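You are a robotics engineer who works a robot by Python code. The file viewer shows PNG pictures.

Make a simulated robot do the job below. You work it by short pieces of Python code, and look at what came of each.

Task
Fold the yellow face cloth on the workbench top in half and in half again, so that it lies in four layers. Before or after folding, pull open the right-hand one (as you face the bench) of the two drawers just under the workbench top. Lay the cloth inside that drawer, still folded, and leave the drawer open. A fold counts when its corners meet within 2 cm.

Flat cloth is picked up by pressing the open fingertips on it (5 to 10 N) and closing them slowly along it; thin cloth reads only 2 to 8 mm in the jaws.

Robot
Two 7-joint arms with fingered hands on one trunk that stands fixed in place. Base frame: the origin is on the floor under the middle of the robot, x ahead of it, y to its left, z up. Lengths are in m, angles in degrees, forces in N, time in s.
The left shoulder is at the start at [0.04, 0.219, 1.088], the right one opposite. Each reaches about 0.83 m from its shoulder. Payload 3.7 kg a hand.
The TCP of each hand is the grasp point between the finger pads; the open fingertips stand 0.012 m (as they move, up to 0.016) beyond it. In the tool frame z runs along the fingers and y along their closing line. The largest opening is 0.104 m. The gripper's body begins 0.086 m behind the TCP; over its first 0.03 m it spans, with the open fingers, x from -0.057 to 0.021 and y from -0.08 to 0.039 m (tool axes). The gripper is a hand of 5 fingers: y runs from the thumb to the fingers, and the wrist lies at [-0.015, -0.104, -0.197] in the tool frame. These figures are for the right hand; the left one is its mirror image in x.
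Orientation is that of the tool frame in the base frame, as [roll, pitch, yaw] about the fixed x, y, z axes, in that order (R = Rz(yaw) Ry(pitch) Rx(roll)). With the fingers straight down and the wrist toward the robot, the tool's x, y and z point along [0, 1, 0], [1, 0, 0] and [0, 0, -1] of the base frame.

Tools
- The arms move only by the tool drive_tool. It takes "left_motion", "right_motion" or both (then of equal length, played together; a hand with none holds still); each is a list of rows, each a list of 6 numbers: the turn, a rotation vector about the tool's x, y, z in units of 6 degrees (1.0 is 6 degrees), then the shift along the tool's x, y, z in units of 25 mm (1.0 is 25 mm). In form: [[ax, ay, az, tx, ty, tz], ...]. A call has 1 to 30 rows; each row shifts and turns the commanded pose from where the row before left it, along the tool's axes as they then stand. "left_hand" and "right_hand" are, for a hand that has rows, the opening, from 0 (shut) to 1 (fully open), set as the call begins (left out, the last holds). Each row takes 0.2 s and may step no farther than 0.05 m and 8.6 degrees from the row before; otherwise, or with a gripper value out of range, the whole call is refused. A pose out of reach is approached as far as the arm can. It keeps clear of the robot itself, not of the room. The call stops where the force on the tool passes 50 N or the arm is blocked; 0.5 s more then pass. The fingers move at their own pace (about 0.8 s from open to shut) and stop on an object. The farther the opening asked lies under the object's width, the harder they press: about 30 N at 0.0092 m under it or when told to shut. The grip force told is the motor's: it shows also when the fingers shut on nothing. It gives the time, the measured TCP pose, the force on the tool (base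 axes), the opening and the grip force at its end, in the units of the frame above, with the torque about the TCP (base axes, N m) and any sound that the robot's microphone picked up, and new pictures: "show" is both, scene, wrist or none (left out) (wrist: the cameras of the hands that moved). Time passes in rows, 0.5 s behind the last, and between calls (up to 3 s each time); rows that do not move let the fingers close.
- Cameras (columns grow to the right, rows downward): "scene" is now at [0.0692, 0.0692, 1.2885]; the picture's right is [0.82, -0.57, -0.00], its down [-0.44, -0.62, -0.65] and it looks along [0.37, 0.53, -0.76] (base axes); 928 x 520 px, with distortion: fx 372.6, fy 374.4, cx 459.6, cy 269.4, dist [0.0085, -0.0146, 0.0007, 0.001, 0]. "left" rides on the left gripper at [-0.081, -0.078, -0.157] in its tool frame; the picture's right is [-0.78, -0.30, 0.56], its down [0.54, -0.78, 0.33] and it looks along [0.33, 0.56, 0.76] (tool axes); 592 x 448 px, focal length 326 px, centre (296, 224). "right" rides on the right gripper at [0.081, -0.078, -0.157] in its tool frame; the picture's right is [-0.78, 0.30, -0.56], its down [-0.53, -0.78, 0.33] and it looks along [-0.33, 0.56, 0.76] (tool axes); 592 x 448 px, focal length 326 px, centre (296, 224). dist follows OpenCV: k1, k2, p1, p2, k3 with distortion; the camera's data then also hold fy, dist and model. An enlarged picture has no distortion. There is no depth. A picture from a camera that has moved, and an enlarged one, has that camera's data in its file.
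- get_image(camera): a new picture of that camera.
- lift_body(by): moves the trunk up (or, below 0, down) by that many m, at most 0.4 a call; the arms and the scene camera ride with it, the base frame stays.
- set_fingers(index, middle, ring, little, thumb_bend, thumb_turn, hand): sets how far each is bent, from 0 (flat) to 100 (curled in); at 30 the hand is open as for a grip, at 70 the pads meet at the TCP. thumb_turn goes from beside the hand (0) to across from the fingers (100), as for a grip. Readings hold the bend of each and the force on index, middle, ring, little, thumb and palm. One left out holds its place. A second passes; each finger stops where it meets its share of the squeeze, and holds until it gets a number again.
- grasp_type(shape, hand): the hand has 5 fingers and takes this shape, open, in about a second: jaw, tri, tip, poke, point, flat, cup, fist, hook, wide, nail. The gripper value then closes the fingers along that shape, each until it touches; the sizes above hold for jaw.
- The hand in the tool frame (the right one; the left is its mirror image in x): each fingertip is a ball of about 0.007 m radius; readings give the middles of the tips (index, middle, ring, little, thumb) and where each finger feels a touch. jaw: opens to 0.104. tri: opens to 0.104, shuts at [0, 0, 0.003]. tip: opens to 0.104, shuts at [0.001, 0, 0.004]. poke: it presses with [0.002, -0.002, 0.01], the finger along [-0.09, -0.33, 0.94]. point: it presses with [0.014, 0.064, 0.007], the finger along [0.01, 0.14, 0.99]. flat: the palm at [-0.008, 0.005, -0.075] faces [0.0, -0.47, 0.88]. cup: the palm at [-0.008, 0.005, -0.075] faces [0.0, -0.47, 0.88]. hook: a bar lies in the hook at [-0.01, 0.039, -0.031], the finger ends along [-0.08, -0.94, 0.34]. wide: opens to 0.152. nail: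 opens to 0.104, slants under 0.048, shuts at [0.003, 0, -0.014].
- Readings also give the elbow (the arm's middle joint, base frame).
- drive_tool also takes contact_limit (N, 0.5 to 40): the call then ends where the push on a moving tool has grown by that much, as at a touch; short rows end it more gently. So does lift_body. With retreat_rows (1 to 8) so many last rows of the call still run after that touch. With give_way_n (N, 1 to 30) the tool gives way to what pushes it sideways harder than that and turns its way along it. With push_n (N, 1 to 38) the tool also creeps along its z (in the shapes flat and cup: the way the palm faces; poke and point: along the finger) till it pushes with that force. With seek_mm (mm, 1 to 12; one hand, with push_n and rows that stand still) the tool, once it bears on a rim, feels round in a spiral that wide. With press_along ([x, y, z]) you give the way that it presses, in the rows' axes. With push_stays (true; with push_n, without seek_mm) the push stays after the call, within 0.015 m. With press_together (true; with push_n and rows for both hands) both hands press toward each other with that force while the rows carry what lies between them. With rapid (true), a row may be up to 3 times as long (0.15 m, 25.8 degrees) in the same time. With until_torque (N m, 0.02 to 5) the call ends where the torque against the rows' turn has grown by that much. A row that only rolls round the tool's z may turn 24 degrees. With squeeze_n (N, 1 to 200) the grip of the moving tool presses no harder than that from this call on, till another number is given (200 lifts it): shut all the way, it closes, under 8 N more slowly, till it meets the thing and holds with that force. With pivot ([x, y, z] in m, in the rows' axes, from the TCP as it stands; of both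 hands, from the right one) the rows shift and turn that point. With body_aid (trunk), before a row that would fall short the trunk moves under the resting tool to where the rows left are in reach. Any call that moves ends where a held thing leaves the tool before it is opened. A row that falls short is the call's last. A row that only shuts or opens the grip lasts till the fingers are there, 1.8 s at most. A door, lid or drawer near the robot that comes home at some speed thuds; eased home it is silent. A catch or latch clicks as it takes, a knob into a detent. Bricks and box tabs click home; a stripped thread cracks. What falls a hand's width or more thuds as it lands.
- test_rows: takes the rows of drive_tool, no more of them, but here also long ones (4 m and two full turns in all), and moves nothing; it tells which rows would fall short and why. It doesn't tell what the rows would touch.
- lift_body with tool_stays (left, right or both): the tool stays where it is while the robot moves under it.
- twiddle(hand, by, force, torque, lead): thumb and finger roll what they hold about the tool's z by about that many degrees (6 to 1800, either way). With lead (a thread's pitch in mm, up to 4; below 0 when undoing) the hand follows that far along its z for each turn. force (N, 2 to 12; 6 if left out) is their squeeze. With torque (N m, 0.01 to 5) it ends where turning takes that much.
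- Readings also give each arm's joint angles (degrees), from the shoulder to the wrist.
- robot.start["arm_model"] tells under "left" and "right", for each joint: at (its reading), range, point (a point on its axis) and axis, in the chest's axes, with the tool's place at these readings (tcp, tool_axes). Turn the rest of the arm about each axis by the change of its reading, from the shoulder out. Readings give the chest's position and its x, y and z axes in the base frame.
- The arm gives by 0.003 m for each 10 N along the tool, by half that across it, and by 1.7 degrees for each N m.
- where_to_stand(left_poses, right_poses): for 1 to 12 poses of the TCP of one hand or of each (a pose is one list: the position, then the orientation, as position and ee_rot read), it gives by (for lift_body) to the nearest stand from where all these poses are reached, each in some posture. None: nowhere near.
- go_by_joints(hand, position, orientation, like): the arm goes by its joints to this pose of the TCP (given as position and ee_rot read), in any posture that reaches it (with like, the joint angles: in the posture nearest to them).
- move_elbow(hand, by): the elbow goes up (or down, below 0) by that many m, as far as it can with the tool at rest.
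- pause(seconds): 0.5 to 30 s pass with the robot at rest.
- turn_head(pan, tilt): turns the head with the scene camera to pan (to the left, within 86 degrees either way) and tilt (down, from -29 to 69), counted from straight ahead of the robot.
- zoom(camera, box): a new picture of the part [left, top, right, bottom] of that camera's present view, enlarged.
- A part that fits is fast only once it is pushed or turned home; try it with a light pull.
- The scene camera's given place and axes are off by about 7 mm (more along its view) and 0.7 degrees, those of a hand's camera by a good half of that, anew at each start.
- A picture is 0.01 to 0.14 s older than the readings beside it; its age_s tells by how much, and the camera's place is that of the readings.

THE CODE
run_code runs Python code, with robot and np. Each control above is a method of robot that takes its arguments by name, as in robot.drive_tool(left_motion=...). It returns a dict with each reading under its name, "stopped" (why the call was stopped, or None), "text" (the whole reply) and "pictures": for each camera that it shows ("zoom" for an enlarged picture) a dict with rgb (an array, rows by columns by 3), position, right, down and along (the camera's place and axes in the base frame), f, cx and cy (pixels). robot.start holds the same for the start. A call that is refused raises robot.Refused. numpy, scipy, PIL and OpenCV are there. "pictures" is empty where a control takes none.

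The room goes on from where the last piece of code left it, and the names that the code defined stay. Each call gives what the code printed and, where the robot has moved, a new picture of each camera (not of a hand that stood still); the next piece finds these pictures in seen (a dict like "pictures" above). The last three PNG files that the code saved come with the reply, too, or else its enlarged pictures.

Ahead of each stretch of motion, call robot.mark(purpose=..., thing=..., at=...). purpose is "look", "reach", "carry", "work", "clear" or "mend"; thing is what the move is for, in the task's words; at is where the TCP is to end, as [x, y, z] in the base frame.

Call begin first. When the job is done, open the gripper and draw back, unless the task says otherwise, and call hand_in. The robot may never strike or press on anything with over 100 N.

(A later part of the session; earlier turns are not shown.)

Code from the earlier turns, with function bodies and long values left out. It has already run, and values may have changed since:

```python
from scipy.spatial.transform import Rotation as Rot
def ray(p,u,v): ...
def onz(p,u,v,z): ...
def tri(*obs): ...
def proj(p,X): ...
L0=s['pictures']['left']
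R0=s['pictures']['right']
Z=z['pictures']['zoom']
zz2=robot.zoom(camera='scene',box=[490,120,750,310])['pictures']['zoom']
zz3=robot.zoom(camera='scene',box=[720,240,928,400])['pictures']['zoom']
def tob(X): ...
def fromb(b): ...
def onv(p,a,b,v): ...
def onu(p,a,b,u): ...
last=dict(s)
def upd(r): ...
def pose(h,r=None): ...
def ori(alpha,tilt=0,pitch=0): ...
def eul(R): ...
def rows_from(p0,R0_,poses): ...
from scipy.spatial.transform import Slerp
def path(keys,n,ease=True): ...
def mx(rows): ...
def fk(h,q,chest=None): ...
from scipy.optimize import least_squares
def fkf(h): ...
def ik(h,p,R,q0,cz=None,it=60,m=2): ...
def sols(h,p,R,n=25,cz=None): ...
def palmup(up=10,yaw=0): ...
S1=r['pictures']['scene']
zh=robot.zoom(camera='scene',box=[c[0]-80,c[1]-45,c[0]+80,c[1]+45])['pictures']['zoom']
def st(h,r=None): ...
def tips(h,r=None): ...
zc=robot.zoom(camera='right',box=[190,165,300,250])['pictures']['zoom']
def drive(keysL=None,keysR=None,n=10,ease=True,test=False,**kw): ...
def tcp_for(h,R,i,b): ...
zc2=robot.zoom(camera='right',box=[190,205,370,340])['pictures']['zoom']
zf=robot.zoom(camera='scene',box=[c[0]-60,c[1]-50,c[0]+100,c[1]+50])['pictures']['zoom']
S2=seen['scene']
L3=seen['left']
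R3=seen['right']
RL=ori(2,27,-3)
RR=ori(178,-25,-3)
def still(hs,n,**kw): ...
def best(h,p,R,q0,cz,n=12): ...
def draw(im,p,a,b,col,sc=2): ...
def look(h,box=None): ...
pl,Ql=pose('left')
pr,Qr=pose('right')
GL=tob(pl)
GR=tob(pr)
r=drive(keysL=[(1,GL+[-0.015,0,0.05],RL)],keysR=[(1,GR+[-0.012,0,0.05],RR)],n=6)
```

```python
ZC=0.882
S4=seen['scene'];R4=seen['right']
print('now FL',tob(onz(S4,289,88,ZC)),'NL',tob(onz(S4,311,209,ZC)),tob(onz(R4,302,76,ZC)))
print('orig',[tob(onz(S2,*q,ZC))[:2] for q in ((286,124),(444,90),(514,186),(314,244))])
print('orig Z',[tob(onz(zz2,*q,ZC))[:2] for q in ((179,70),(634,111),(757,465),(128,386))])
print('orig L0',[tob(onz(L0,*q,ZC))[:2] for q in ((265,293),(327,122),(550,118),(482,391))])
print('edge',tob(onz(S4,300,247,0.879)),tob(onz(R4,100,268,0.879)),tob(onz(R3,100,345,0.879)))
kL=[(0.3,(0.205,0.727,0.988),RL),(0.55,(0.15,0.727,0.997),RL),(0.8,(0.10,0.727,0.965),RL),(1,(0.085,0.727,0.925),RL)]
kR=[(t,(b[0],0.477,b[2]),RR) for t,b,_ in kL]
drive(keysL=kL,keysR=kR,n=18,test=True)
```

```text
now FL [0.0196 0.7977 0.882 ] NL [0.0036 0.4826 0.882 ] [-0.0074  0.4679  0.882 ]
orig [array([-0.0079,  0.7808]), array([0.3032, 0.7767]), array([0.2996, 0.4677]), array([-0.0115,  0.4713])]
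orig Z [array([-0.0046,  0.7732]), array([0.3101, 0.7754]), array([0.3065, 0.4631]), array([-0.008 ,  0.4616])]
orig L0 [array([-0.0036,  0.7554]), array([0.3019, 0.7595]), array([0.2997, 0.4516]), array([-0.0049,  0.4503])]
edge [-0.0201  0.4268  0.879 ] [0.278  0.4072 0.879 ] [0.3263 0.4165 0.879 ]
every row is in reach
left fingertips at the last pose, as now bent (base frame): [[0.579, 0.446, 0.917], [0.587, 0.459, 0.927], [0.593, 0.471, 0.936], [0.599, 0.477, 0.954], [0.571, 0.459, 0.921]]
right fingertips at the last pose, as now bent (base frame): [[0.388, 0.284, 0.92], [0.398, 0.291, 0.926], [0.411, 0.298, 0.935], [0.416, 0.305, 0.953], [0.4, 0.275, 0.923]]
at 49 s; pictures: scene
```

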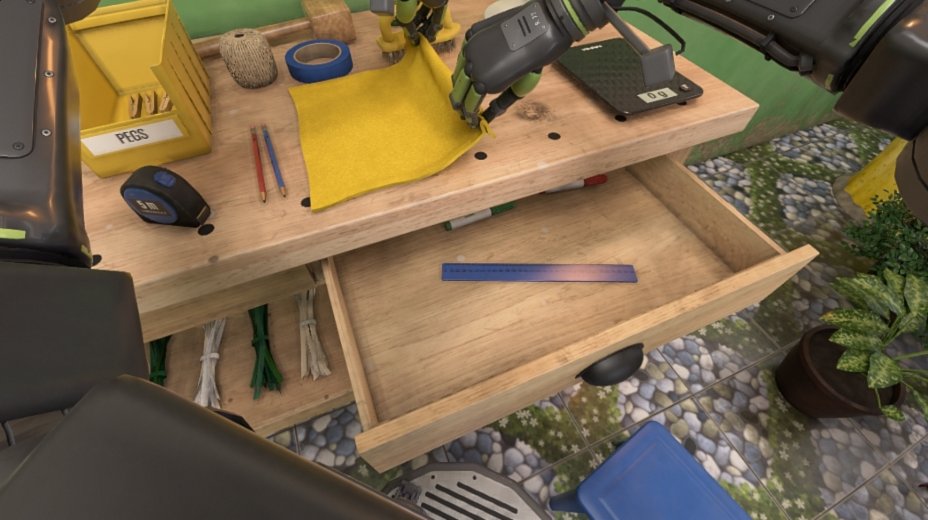

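```python
ZF2=zf  # scene zoom of the hook in front of the cup
pts={ # name:(z prior or None, obs)
'holeA':(0.880,[('s',Z,732.5,318),('l',L0,533,70),('r',R0,28,225),('s',S1,546.5,166.5),('s',S4,554,136),('s',zz3,305.5,141.5)]),
'holeB':(0.880,[('s',S4,481,156),('r',R4,223,294)]),
'penR':(0.8835,[('s',zz2,72,317),('l',L0,420,403),('s',S1,281,232),('s',S4,266,201),('r',R3,334,73)]),
'penB':(0.8835,[('s',zz2,117,321),('l',L0,427,380),('s',S1,299,226),('s',S4,284,196),('r',R3,330,86)]),
'FL':(0.883,[('s',zz2,179,70),('l',L0,265,293),('s',S1,286,125)]),
'FR':(0.883,[('s',zz2,634,111),('l',L0,327,122),('s',S1,444,91),('l',L3,319,276)]),
'NR':(0.883,[('s',zz2,757,465),('l',L0,550,118),('s',S1,514,187),('r',R3,189,322)]),
'NL':(0.883,[('s',zz2,128,386),('l',L0,482,391),('s',S1,314,245),('r',R3,310,53)]),
'tabR':(None,[('s',zh,577,180),('r',zc2,75,65),('r',zc,117,81)]),
}
known=[('s',ZF2,404,233,fromb((0.315,0.431,0.7364))),('s',ZF2,351,243,fromb((0.2946,0.4343,0.7344)))]
def corr(p,c):
    A=np.array([p['right'],p['down'],p['along']],float).T
    A2=A@Rot.from_rotvec(c[3:]).as_matrix();q=dict(p)
    q['position']=np.array(p['position'])+A@c[:3];q['right'],q['down'],q['along']=A2.T;return q
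names=list(pts);ci={'s':0,'l':1,'r':2}
X0=np.array([tri(*[o[1:] for o in pts[n][1]])[0] for n in names])
def res(x):
    C=x[:18].reshape(3,6);X=x[18:].reshape(-1,3);r=[]
    for n,P in zip(names,X):
        zp,obs=pts[n]
        if zp: r.append((P[2]-zp)/0.0015)
        for c,p,a,b in obs: r+=list((proj(corr(p,C[ci[c]]),P)-[a,b])/p['f']/0.004)
    for c,p,a,b,P in known: r+=list((proj(corr(p,C[ci[c]]),P)-[a,b])/p['f']/0.005)
    r+=list(C[0]/[.005,.005,.008,.008,.008,.008])+list(C[1]/[.003,.003,.005,.005,.005,.005])+list(C[2]/[.003,.003,.005,.005,.005,.005])
    return np.array(r)
o=least_squares(res,np.r_[np.zeros(18),X0.ravel()]);CC=o.x[:18].reshape(3,6)
print(CC,np.sqrt((o.fun**2).mean()),np.abs(o.fun).max())
for n,P in zip(names,o.x[18:].reshape(-1,3)):print(n,tob(P))
def C(p,k): return corr(p,CC[ci[k]])
ZC=0.883
print('now FL',tob(onz(C(S4,'s'),289,88,ZC)),'NL',tob(onz(C(S4,'s'),311,208,ZC)),tob(onz(C(R4,'r'),302,76,ZC)))
print('edge',tob(onz(C(S4,'s'),300,247,0.88)),tob(onz(C(R4,'r'),100,268,0.88)),tob(onz(C(R3,'r'),100,345,0.88)))
```

```text
[[ 0.0043  0.007   0.0153  0.0036  0.0014 -0.0028]
 [ 0.0005  0.0003  0.0037  0.0023 -0.0007 -0.0012]
 [-0.0024 -0.0004  0.0047 -0.0029 -0.0024  0.0037]] 0.5244303695479104 1.9088131761839378
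holeA [0.3687 0.4822 0.8802]
holeB [0.2503 0.4834 0.8798]
penR [-0.0397  0.5008  0.8832]
penB [-0.0158  0.5014  0.8832]
FL [-0.0012  0.7549  0.8831]
FR [0.3025 0.7587 0.8828]
NR [0.2969 0.4544 0.8847]
NL [-0.0033  0.4527  0.8847]
tabR [0.3535 0.4813 0.7543]
now FL [0.0264 0.7667 0.883 ] NL [0.012  0.4672 0.883 ] [0.0032 0.4655 0.883 ]
edge [-0.0108  0.4123  0.88  ] [0.2777 0.4061 0.88  ] [0.3249 0.4145 0.88  ]
at 49 s; pictures: none, as the robot has not moved
```

```python
RL2=ori(-2,27,-3);RR2=ori(176,-25,-3)
kL=[(0.3,(0.212,0.728,0.988),RL),(0.55,(0.16,0.730,0.997),RL),(0.8,(0.11,0.732,0.968),RL2),(1,(0.092,0.733,0.925),RL2)]
kR=[(0.3,(0.205,0.481,0.988),RR),(0.55,(0.148,0.484,0.997),RR),(0.8,(0.095,0.486,0.968),RR2),(1,(0.075,0.487,0.925),RR2)]
robot.mark(purpose="work",thing="yellow face cloth",at=list(fromb(kL[-1][1])))
r=drive(keysL=kL,keysR=kR,n=20)
zs=robot.zoom(camera='scene',box=[240,20,520,230])['pictures']['zoom']
```

```text
left t 53.4 stop None P [0.0926 0.7343 0.9227] z [ 0.07  0.45 -0.89] y [ 1.   -0.06  0.05] F [ 0.2 -0.4 -0.1] gap 0.0003 gf 29.7 ff [0.0, 0.1, 0.1, 0.1, 0.0, 0.0] q [-45. 116.  38.  80. 125. -38. -58.] chest 1.0336
right t 53.4 stop None P [0.075  0.4858 0.9224] z [-0.02  0.42 -0.91] y [-1.    0.04  0.04] F [-0.1  0.4 -0.6] gap 0.0057 gf 30.2 ff [0.0, 0.0, 0.0, 0.0, 0.0, 0.1] q [104. -14. -95.  63. -48.  50. 107.] chest 1.0336
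["left joints allow a turn about the tool's z of: [80.0, -20.0]", "right joints allow a turn about the tool's z of: [40.0, -20.0]"]
at 53 s; pictures: scene, right, left, 076_zoom.png
```

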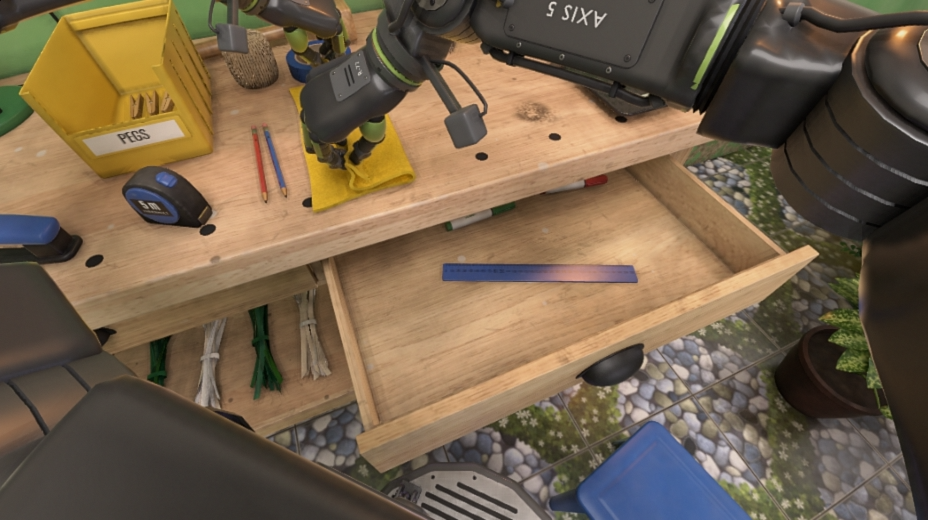

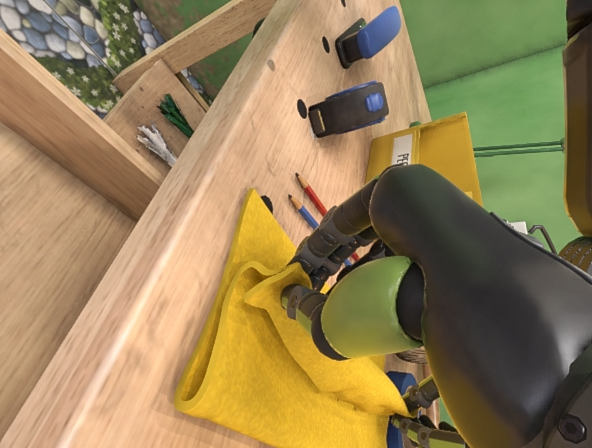

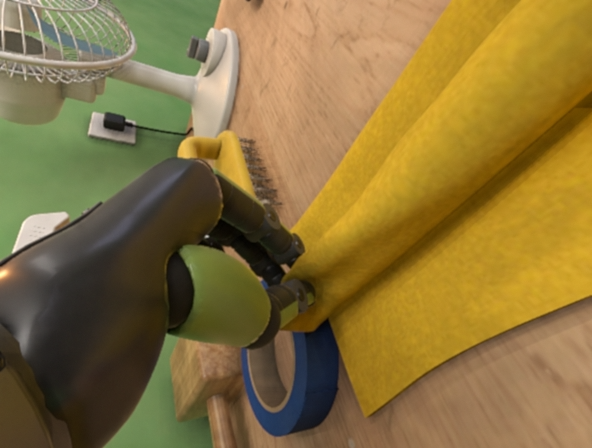

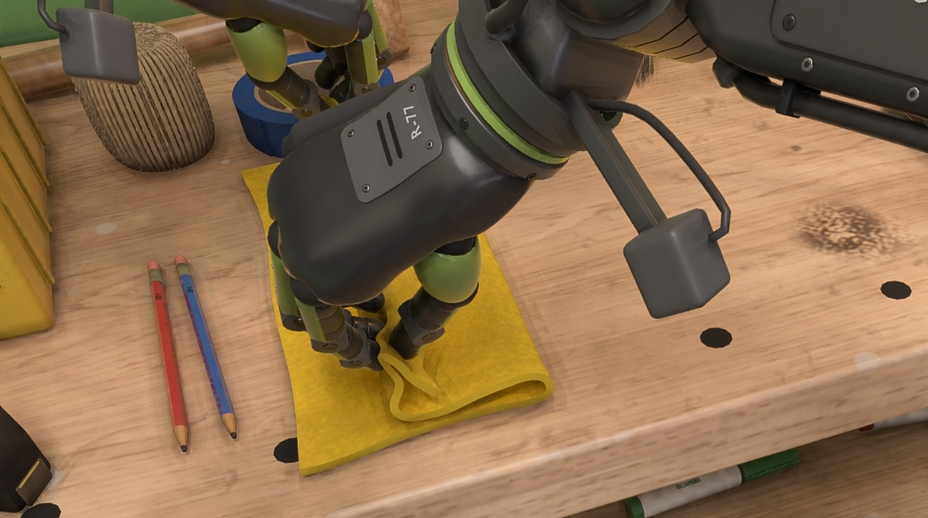

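```python
L5=C(seen['left'],'l');R5=C(seen['right'],'r');zs5=C(zs,'s')
def T(*o):
    X,e=tri(*o);return tob(X),e
print('NL',T((zs5,303,470),(R5,252,188)),tob(onz(zs5,303,470,ZC)))
print('loop',T((zs5,551,386),(R5,176,400)))
print('knee',T((zs5,397,415),(R5,243,264)))
print('flap tip',T((zs5,437,395),(R5,244,299)))
print('ridge top',T((zs5,378,345),(R5,297,263)))
print('FL',T((zs5,242,172),(L5,367,416)),tob(onz(L5,367,416,ZC)))
print('far fold',tob(onz(L5,300,215,0.89)),tob(onz(L5,400,70,0.89)),tob(onz(L5,450,0,0.89)))
print('left edge',[tob(onz(L5,*q,ZC))[:2] for q in ((440,365),(520,327),(590,297))],'far edge',tob(onz(L5,330,322,ZC)))
a=look('left',[220,180,420,430]);b=look('right',[160,170,400,440])
```

```text
NL (array([0.0135, 0.4604, 0.8849]), [0.0002, 0.0002]) [0.0132 0.4629 0.883 ]
loop (array([0.1433, 0.4555, 0.8993]), [0.0008, 0.0008])
knee (array([0.0657, 0.4735, 0.8906]), [0.0014, 0.0014])
flap tip (array([0.0875, 0.4756, 0.8969]), [0.0003, 0.0003])
ridge top (array([0.0664, 0.476 , 0.9301]), [0.0029, 0.0029])
FL (array([0.0254, 0.761 , 0.8849]), [0.0001, 0.0001]) [0.0256 0.7633 0.883 ]
far fold [0.1644 0.745  0.89  ] [0.1586 0.624  0.89  ] [0.1558 0.5881 0.89  ]
left edge [array([0.0291, 0.7016]), array([0.0266, 0.6607]), array([0.0243, 0.6359])] far edge [0.0839 0.765  0.883 ]
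at 53 s; pictures: 078_zoom.png, 079_zoom.png
```

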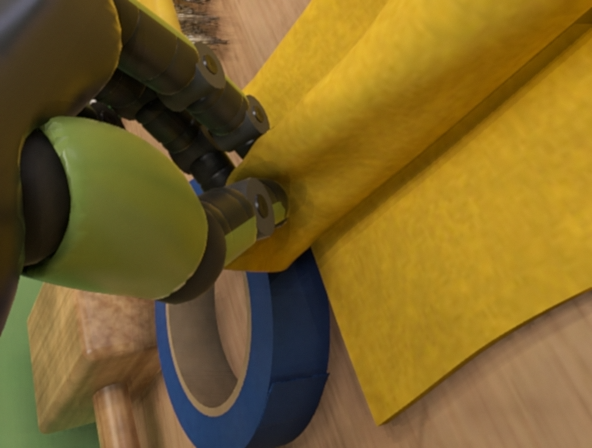

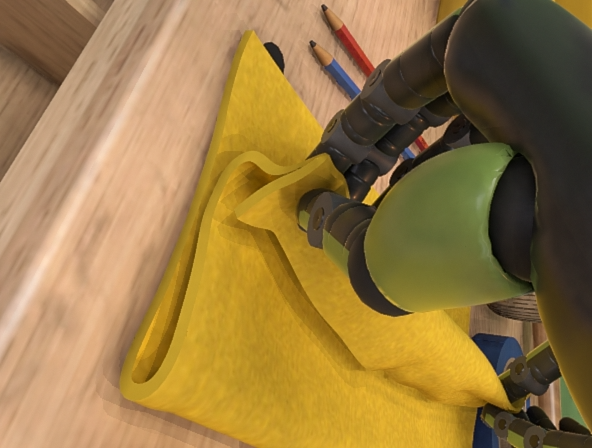

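```python
kL=[(0.5,(0.135,0.728,0.977),RL2),(0.7,(0.128,0.728,0.963),RL2),(1,(0.113,0.728,0.923),RL2)]
kR=[(0.5,(0.122,0.479,0.977),RR2),(0.7,(0.116,0.479,0.963),RR2),(1,(0.100,0.479,0.923),RR2)]
robot.mark(purpose="work",thing="yellow face cloth",at=list(fromb(kL[-1][1])))
r=drive(keysL=kL,keysR=kR,n=12)
zs=robot.zoom(camera='scene',box=[240,20,520,230])['pictures']['zoom']
```

```text
left t 56.2 stop None P [0.1122 0.7281 0.9239] z [ 0.07  0.45 -0.89] y [ 1.   -0.06  0.05] F [-0.7 -0.4  0.8] gap 0.0003 gf 29.9 ff [0.0, 0.0, 0.0, 0.0, 0.0, 0.0] q [-45. 120.  36.  80. 125. -35. -56.] chest 1.0331
right t 56.2 stop None P [0.0986 0.4802 0.9231] z [-0.02  0.43 -0.9 ] y [-1.    0.05  0.05] F [0.2 0.5 0.3] gap 0.0057 gf 29.4 ff [0.1, 0.0, 0.0, 0.1, 0.0, 0.1] q [104. -10. -94.  67. -48.  50. 106.] chest 1.0331
["left joints allow a turn about the tool's z of: [70.0, -20.0]", "right joints allow a turn about the tool's z of: [50.0, -30.0]"]
at 56 s; pictures: scene, right, left, 081_zoom.png
```

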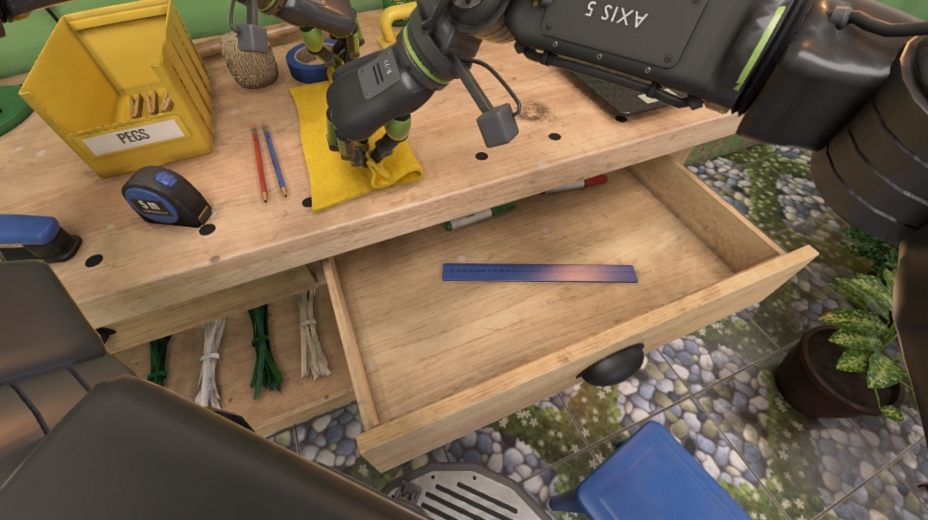

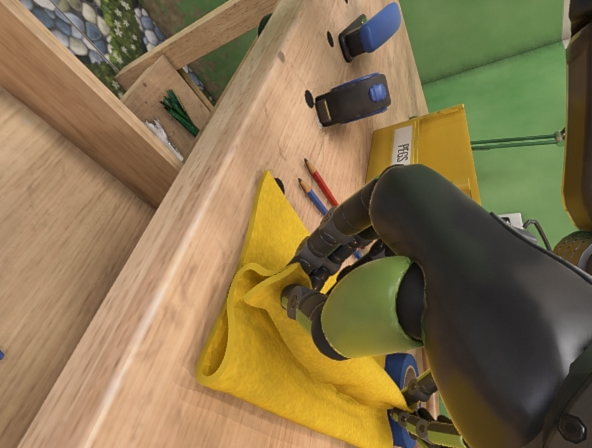

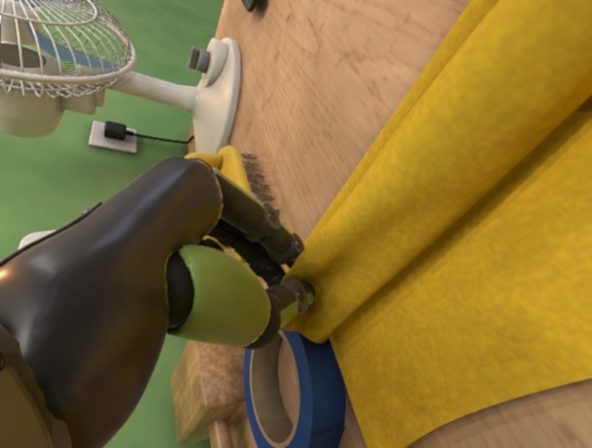

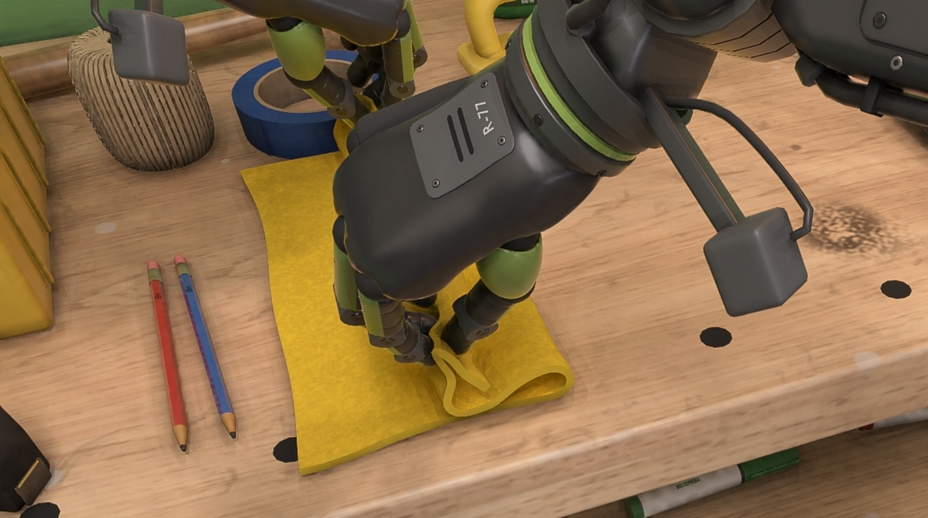

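```python
eL=(0.080,0.730,0.907);eR=(0.066,0.480,0.907)
robot.mark(purpose="work",thing="yellow face cloth",at=list(fromb(eL)))
r=drive(keysL=[(0.5,(0.094,0.729,0.918),RL2),(1,eL,RL2)],keysR=[(0.5,(0.080,0.480,0.918),RR2),(1,eR,RR2)],n=5)
zs0=robot.zoom(camera='scene',box=[240,20,520,230])['pictures']['zoom']
r=drive(keysL=[(1,np.array(eL)+[-0.01,0,0.001],RL2)],keysR=[(1,np.array(eR)+[-0.01,0,0.001],RR2)],n=4,left_hand=0.42,right_hand=0.42)
zs=robot.zoom(camera='scene',box=[240,20,520,230])['pictures']['zoom']
```

```text
left t 57.8 stop None P [0.081  0.7307 0.9084] z [ 0.06  0.45 -0.89] y [ 1.   -0.06  0.04] F [-1.3  0.1 -0.4] gap 0.0003 gf 30.5 ff [0.1, 0.0, 0.0, 0.0, 0.0, 0.0] q [-43. 114.  34.  82. 124. -36. -59.] chest 1.0315
right t 57.8 stop None P [0.0673 0.4789 0.9081] z [-0.02  0.43 -0.9 ] y [-1.    0.05  0.05] F [0.6 0.7 0.1] gap 0.0057 gf 30.1 ff [0.0, 0.0, 0.1, 0.1, 0.0, 0.1] q [102. -13. -94.  68. -54.  47. 110.] chest 1.0315
["left joints allow a turn about the tool's z of: [90.0, -20.0]", "right joints allow a turn about the tool's z of: [40.0, -20.0]"]
left t 59.1 stop None P [0.0692 0.7287 0.9061] z [ 0.07  0.45 -0.89] y [ 1.   -0.07  0.04] F [ 0.4 -0.2  0.1] gap 0.0443 gf 0.0 ff [0.0, 0.0, 0.0, 0.0, 0.0, 0.1] q [-42. 112.  34.  83. 123. -37. -60.] chest 1.0314
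right t 59.1 stop None P [0.0543 0.4807 0.908 ] z [-0.02  0.43 -0.9 ] y [-1.    0.05  0.05] F [-0.4 -0.3  0.3] gap 0.045 gf 0.1 ff [0.1, 0.0, 0.0, 0.1, 0.1, 0.1] q [102. -15. -94.  67. -54.  47. 112.] chest 1.0314
["left joints allow a turn about the tool's z of: [120.0, -20.0]", "right joints allow a turn about the tool's z of: [40.0, -20.0]"]
at 59 s; pictures: scene, right, left, 084_zoom.png, 086_zoom.png
```

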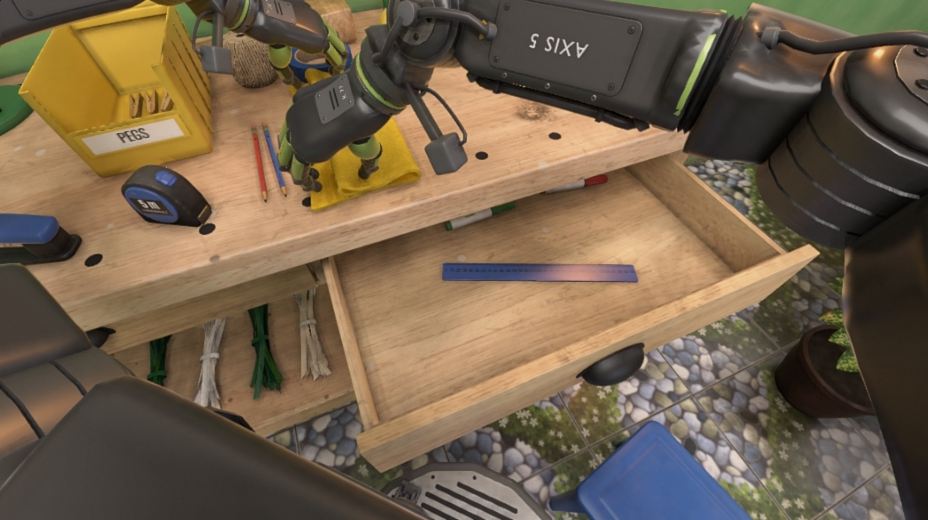

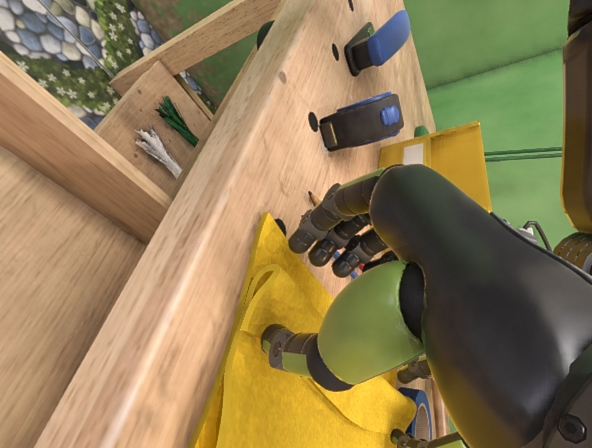

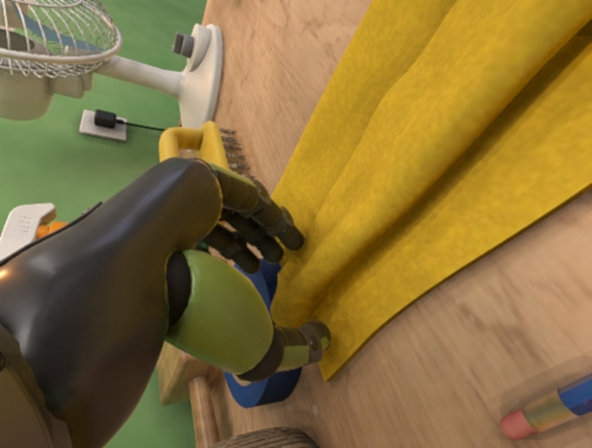

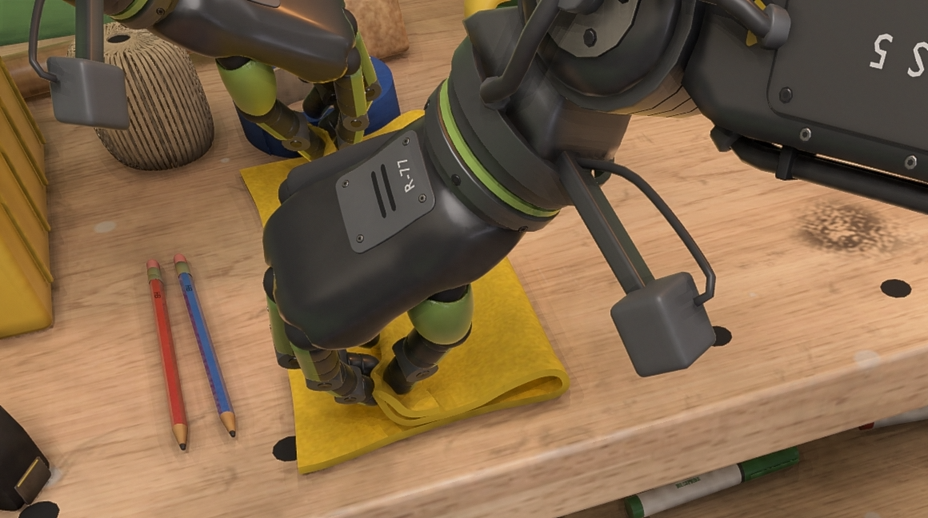

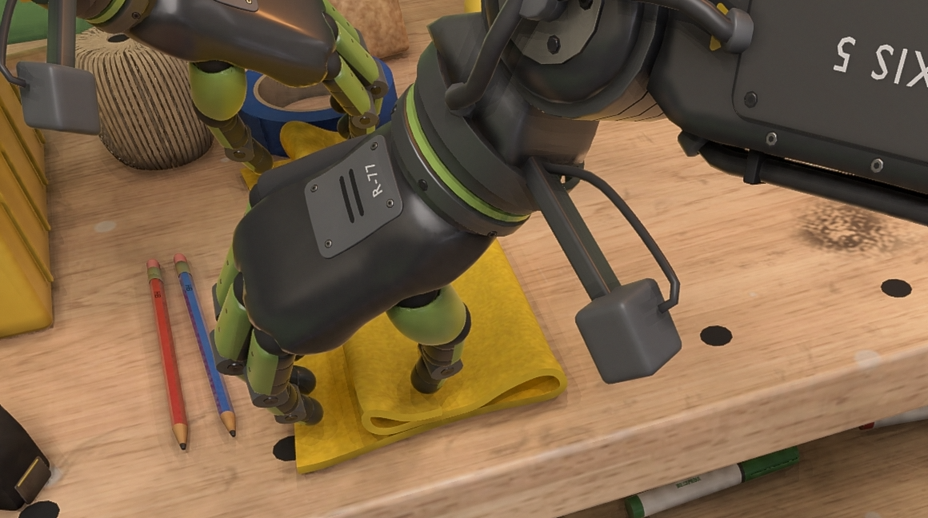

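```python
RL3=ori(-2,27,14);RR3=ori(176,-25,-20)
def kf(h,i,lst): return [(t,tcp_for(h,R,i,b),R) for t,b,R in lst]
RLm=ori(-2,27,5);RRm=ori(176,-25,-11)
kL=kf('left',0,[(0.2,(0.094,0.728,0.899),RLm),(0.45,(0.07,0.729,0.899),RL3),(0.8,(0.03,0.731,0.899),RL3),(1,(0.018,0.725,0.925),RL3)])
kR=kf('right',4,[(0.2,(0.078,0.480,0.899),RRm),(0.45,(0.055,0.481,0.899),RR3),(0.8,(0.015,0.483,0.899),RR3),(1,(0.005,0.478,0.925),RR3)])
print(tips('left'),tips('right'))
drive(keysL=kL,keysR=kR,n=14,ease=False,test=True)
```

```text
[[0.098  0.7232 0.9009]
 [0.0983 0.738  0.909 ]
 [0.0997 0.752  0.9208]
 [0.1007 0.7609 0.9377]
 [0.0394 0.7323 0.9029]] [[0.0249 0.4786 0.9035]
 [0.0262 0.4938 0.9107]
 [0.0273 0.5075 0.9208]
 [0.0257 0.5152 0.9381]
 [0.0842 0.4809 0.9035]]
every row is in reach
left fingertips at the last pose, as now bent (base frame): [[0.526, 0.501, 0.925], [0.537, 0.511, 0.933], [0.547, 0.519, 0.944], [0.557, 0.522, 0.961], [0.486, 0.541, 0.941]]
right fingertips at the last pose, as now bent (base frame): [[0.294, 0.366, 0.94], [0.306, 0.377, 0.947], [0.317, 0.385, 0.958], [0.324, 0.389, 0.975], [0.341, 0.333, 0.925]]
at 59 s; pictures: scene
```

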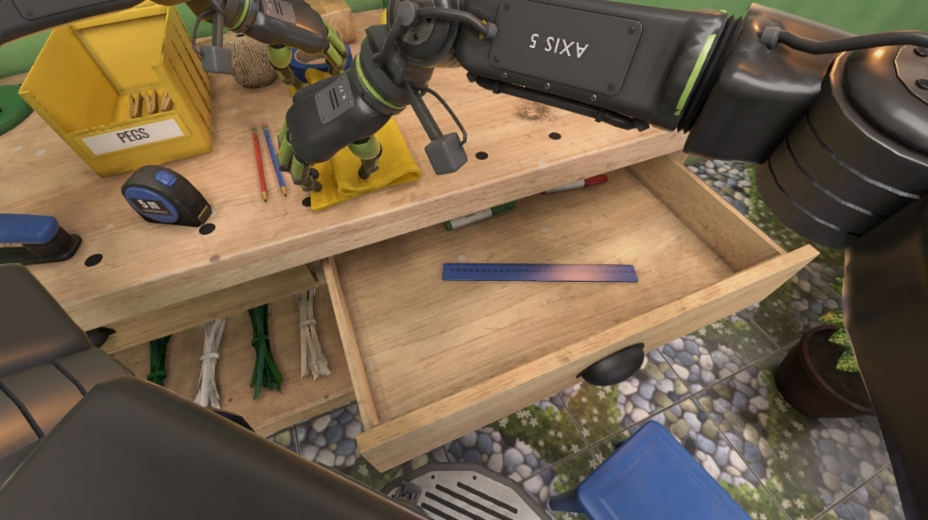

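```python
kL=kf('left',0,[(0.25,(0.094,0.726,0.899),RLm),(0.55,(0.07,0.728,0.899),RL3),(1,(0.032,0.730,0.899),RL3)])
kR=kf('right',4,[(0.25,(0.078,0.480,0.899),RRm),(0.55,(0.055,0.481,0.899),RR3),(1,(0.017,0.483,0.899),RR3)])
robot.mark(purpose="work",thing="yellow face cloth",at=list(fromb(kL[-1][1])))
r=drive(keysL=kL,keysR=kR,n=11,ease=False)
zs=robot.zoom(camera='scene',box=[240,20,520,230])['pictures']['zoom']
print(tips('left')[0],tips('right')[4])
```

```text
left t 61.7 stop None P [0.0042 0.7323 0.9122] z [-0.22  0.45 -0.87] y [ 0.98  0.08 -0.21] F [-0.1 -1.  -0.4] gap 0.0443 gf 0.1 ff [0.1, 0.0, 0.0, 0.0, 0.1, 0.0] q [-30. 116.  21.  85. 110. -46. -46.] chest 1.0315
right t 61.7 stop None P [-0.01    0.4782  0.9108] z [-0.31  0.42 -0.85] y [-0.95 -0.08  0.31] F [-0.1  0.5 -0.4] gap 0.0437 gf 0.1 ff [0.0, 0.1, 0.0, 0.0, 0.0, 0.0] q [ 91. -18. -86.  63. -48.  47. 100.] chest 1.0315
["left joints allow a turn about the tool's z of: [100.0, -20.0]", "right joints allow a turn about the tool's z of: [50.0, -10.0]"]
[0.0313 0.7309 0.8999] [0.0174 0.4823 0.8988]
at 62 s; pictures: scene, right, left, 091_zoom.png
```

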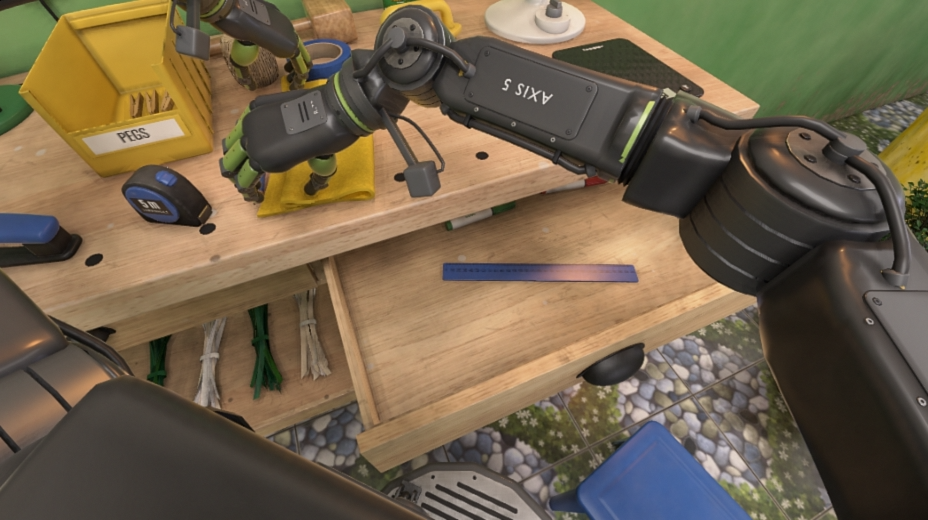

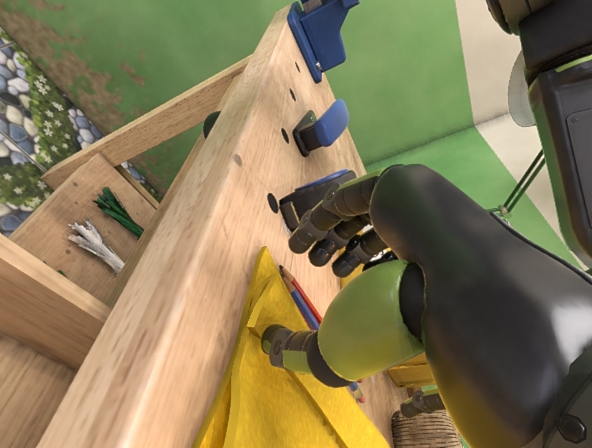

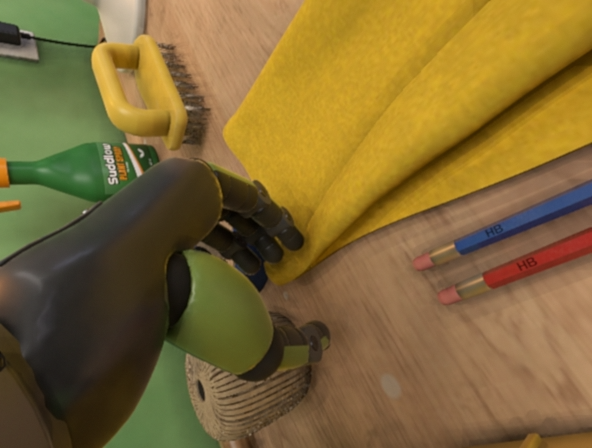

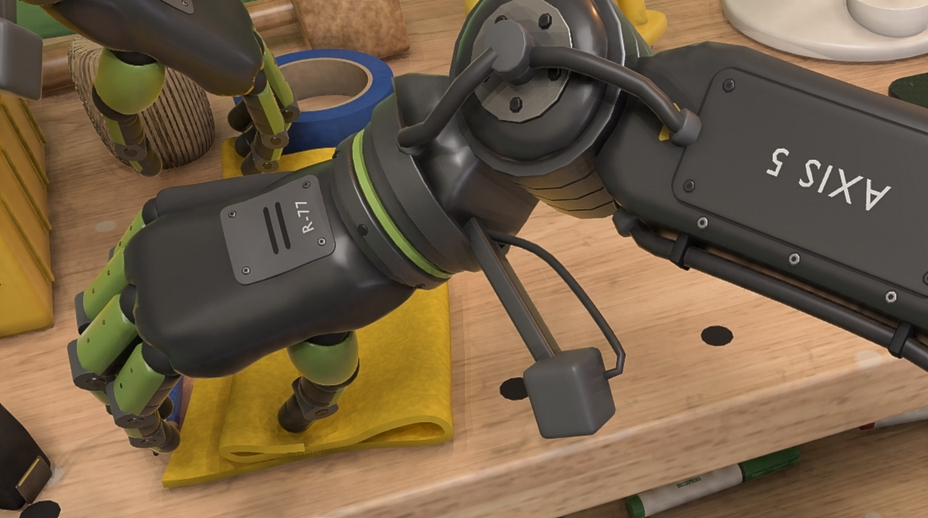

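```python
L6=C(seen['left'],'l');R6=C(seen['right'],'r');zs6=C(zs,'s')
a=look('left',[200,100,440,340]);b=look('right',[180,230,400,448])
z7=robot.zoom(camera='scene',box=[240,130,390,230])['pictures']['zoom']
print('NL',T((zs6,164,484),(R6,265,246)),'loop',tob(onz(zs6,452,430,0.89)))
print('erasers',tob(onz(L6,415,263,0.884)),tob(onz(L6,441,297,0.884)),'shaft',tob(onz(L6,590,195,0.884)),tob(onz(L6,590,242,0.884)),'red tip',tob(onz(R6,280,266,0.884)))
print('erasers before',tob(onz(zs5,181,258,0.884)),tob(onz(zs5,153,263,0.884)))
print('far fold',tob(onz(L6,224,132,0.89)),'hem',tob(onz(L6,283,285,0.89)))
```

```text
NL (array([-0.0518,  0.4781,  0.8829]), [0.0, 0.0]) loop [0.0878 0.4533 0.89  ]
erasers [-0.0166  0.6758  0.884 ] [-0.0356  0.6743  0.884 ] shaft [-0.0299  0.6069  0.884 ] [-0.0424  0.6159  0.884 ] red tip [-0.0494  0.4984  0.884 ]
erasers before [-0.0233  0.6741  0.884 ] [-0.0395  0.6751  0.884 ]
far fold [0.1607 0.7578 0.89  ] hem [0.0217 0.7741 0.89  ]
at 62 s; pictures: 093_zoom.png, 094_zoom.png, 095_zoom.png
```

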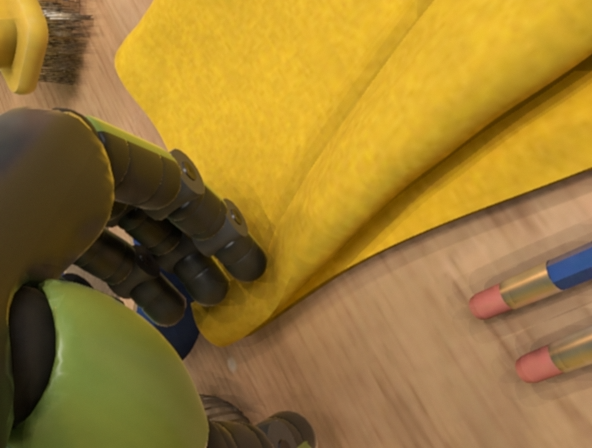

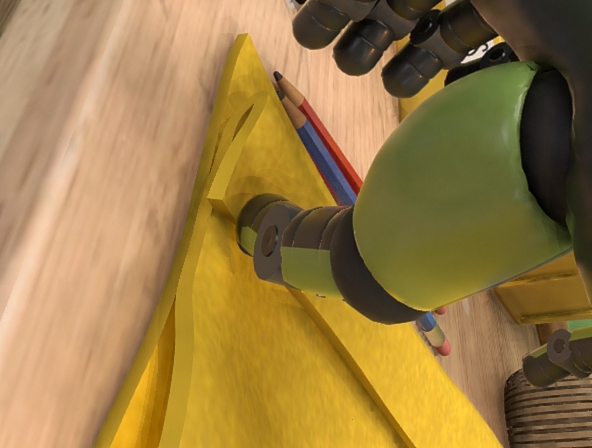

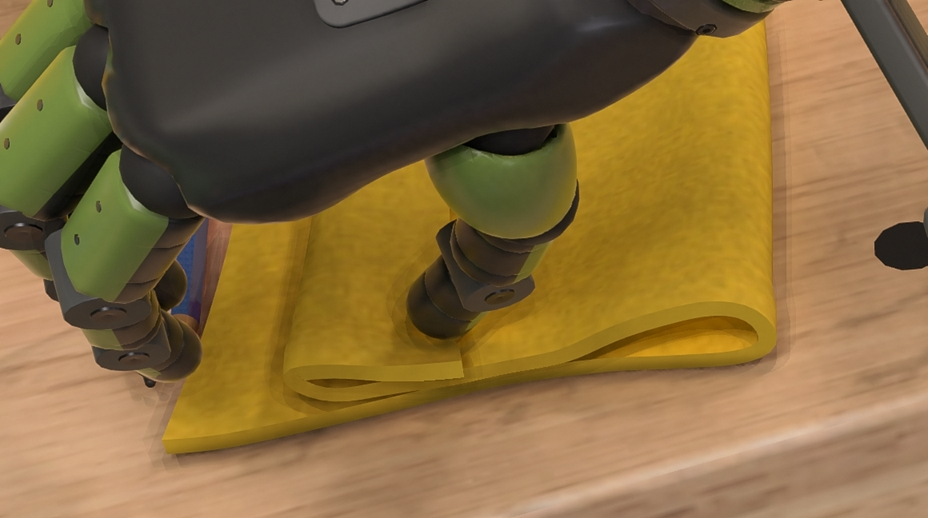

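```python
z7c=C(z7,'s');bc=C(b,'r')
print('flap corner',T((z7c,461,362),(bc,224,198)),tob(onz(z7c,461,362,0.892)),'hem apex',tob(onz(z7c,285,378,0.89)),'NL',tob(onz(z7c,164,438,0.884)))
print('flap edge',[tob(onz(bc,*q,0.892))[:2] for q in ((300,292),(360,370),(415,445))])
print('near edge',[tob(onz(z7c,*q,0.88))[:2] for q in ((300,435),(500,385),(600,370),(740,362))])
def tipm(h,g):
    idx=np.array([np.interp(g,[0,.42,1],v) for v in ([.006,.0055,.006],[.007,.0286,.058],[.004,.0037,.003])])
    th=np.array([np.interp(g,[0,.42,1],v) for v in ([0,0,0],[-.008,-.0296,-.0588],[.003,.0028,.0017])])
    if h=='left': idx[0]*=-1
    return idx,th
from scipy.optimize import brentq
def two(h,g,al,tilt,dz,at,which):
    """pose with index centre dz above thumb centre; tip 'which' (0 index,1 thumb) at bench point at"""
    t=tipm(h,g)
    pt=brentq(lambda a:(ori(al,tilt,a)@(t[0]-t[1]))[2]-dz,-45,45);R=ori(al,tilt,pt)
    return np.array(at)-tob(R@t[which]),R
for g in (0.3,0.55,0.8,1.0):
    p_,R_=two('right',g,171,-25,0.005,(0.016,0.486,0.8985),0);print(g,p_,p_+tob(R_@tipm('right',g)[1]))
```

```text
flap corner (array([0.0171, 0.4689, 0.8927]), [0.0003, 0.0003]) [0.017  0.4694 0.892 ] hem apex [-0.0221  0.4821  0.89  ] NL [-0.0519  0.4797  0.884 ]
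flap edge [array([0.022 , 0.5128]), array([0.0286, 0.5545]), array([0.0371, 0.6008])]
near edge [array([-0.0235,  0.4732]), array([0.0231, 0.472 ]), array([0.0465, 0.4679]), array([0.0785, 0.4576])]
0.3 [0.0393 0.4878 0.9002] [0.0619 0.4874 0.8935]
0.55 [0.0518 0.4859 0.9   ] [0.0873 0.4833 0.8935]
0.8 [0.0643 0.4843 0.8997] [0.1124 0.4796 0.8935]
1.0 [0.0743 0.483  0.8994] [0.1325 0.4766 0.8935]
at 62 s; pictures: none, as the robot has not moved
```

```python
pA,RA=two('right',0.3,171,-25,0.005,(0.010,0.488,0.8985),0)
pr,Qr=pose('right');pl,Ql=pose('left')
Rh=Slerp([0,1],Rot.from_matrix([Qr,RA]))
kR=[(0.25,tob(pr)+[0.002,0,0.015],Qr),(0.7,pA+[0,0,0.018],Rh(0.95).as_matrix()),(1,pA,RA)]
kL=[(0.4,tob(pl)+[0,0,-0.0045],Ql),(1,tob(pl)+[0,0,-0.0045],Ql)]
robot.mark(purpose="mend",thing="yellow face cloth",at=list(fromb(pA)))
r=drive(keysL=kL,keysR=kR,n=9,ease=False,right_hand=0.3)
print(tips('left')[0],tips('right')[[0,1,4]])
z7=robot.zoom(camera='scene',box=[240,130,390,230])['pictures']['zoom']
```

```text
left t 64.0 stop None P [0.0039 0.7321 0.908 ] z [-0.22  0.45 -0.87] y [ 0.98  0.08 -0.21] F [-0.1  0.1  0.7] gap 0.0443 gf 0.2 ff [0.1, 0.0, 0.1, 0.0, 0.1, 0.0] q [-30. 116.  21.  86. 110. -46. -46.] chest 1.0311
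right t 64.0 stop None P [0.0337 0.4903 0.9015] z [-0.13  0.44 -0.89] y [-0.98  0.07  0.18] F [ 0.1 -0.2  1.6] gap 0.0286 gf 0.2 ff [0.1, 0.0, 0.0, 0.0, 0.0, 0.1] q [ 97. -15. -93.  66. -52.  42. 109.] chest 1.0311
["left joints allow a turn about the tool's z of: [100.0, -20.0]", "right joints allow a turn about the tool's z of: [30.0, -20.0]"]
[0.0309 0.7306 0.8957] [[0.0107 0.4884 0.8995]
 [0.0121 0.5029 0.907 ]
 [0.0556 0.4903 0.8945]]
at 64 s; pictures: scene, right, left, 097_zoom.png
```

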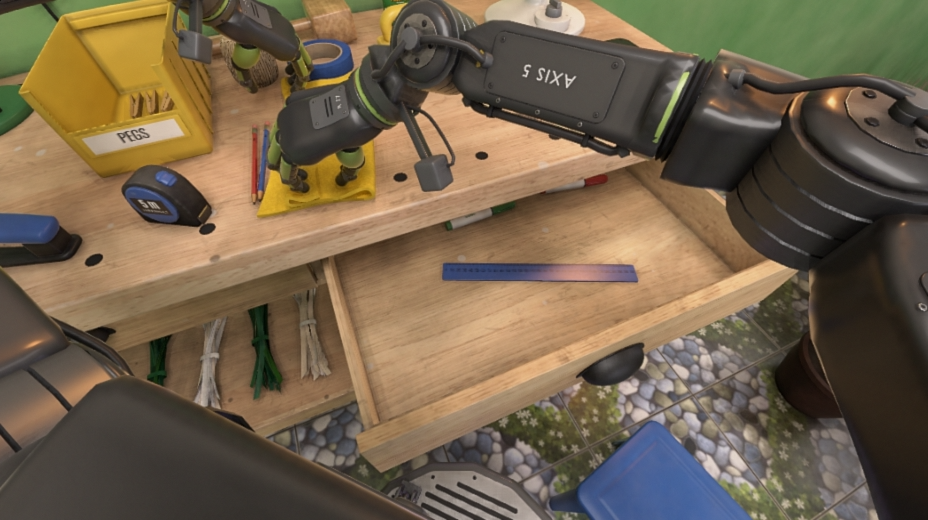

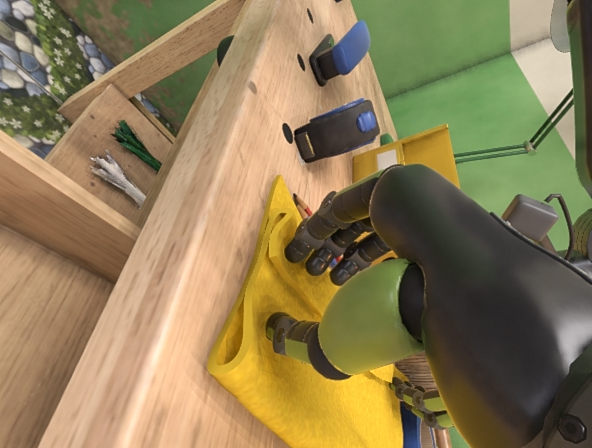

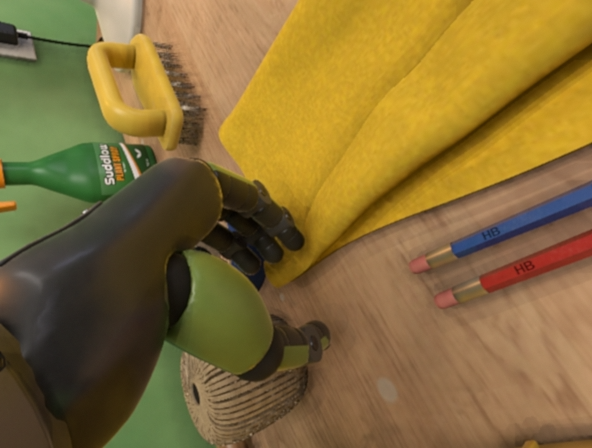

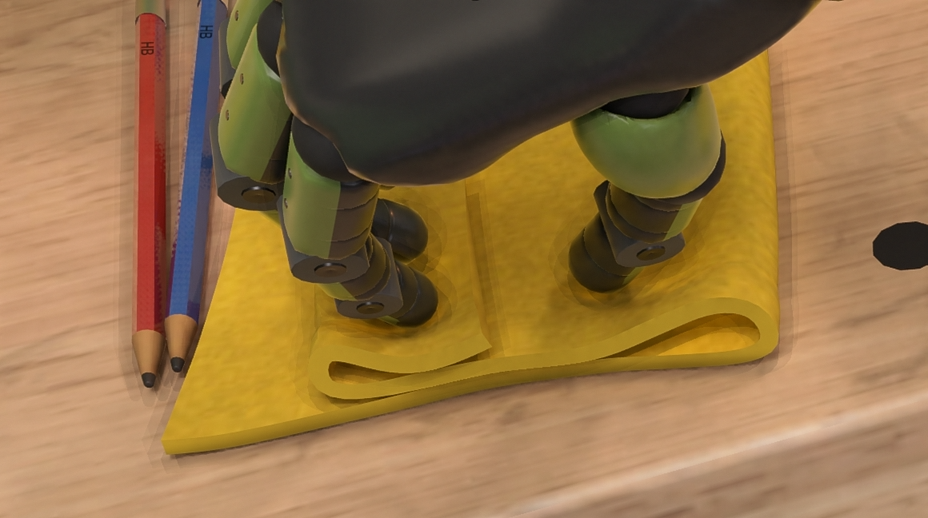

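```python
robot.mark(purpose="mend",thing="yellow face cloth",at=list(fromb((0.052,0.486,0.9))))
p_,R_=two('right',0.55,172,-25,0.0065,(0.010,0.488,0.899),0)
r=drive(keysR=[(1,p_,R_)],n=2,ease=False,right_hand=0.55)
print(tips('right')[[0,1,4]])
z7=robot.zoom(camera='scene',box=[240,130,390,230])['pictures']['zoom']
```

```text
right t 64.9 stop None P [0.0448 0.4891 0.9002] z [-0.09  0.43 -0.9 ] y [-0.99  0.08  0.14] F [-0.4 -0.2  2.6] gap 0.0616 gf 13.9 ff [0.1, 0.0, 0.1, 0.0, 0.0, 0.1] q [ 99. -15. -94.  66. -52.  44. 110.] chest 1.0311
["right joints allow a turn about the tool's z of: [30.0, -20.0]"]
[[0.0083 0.4879 0.899 ]
 [0.0104 0.5029 0.9059]
 [0.0868 0.4891 0.8933]]
at 65 s; pictures: scene, right, 100_zoom.png
```

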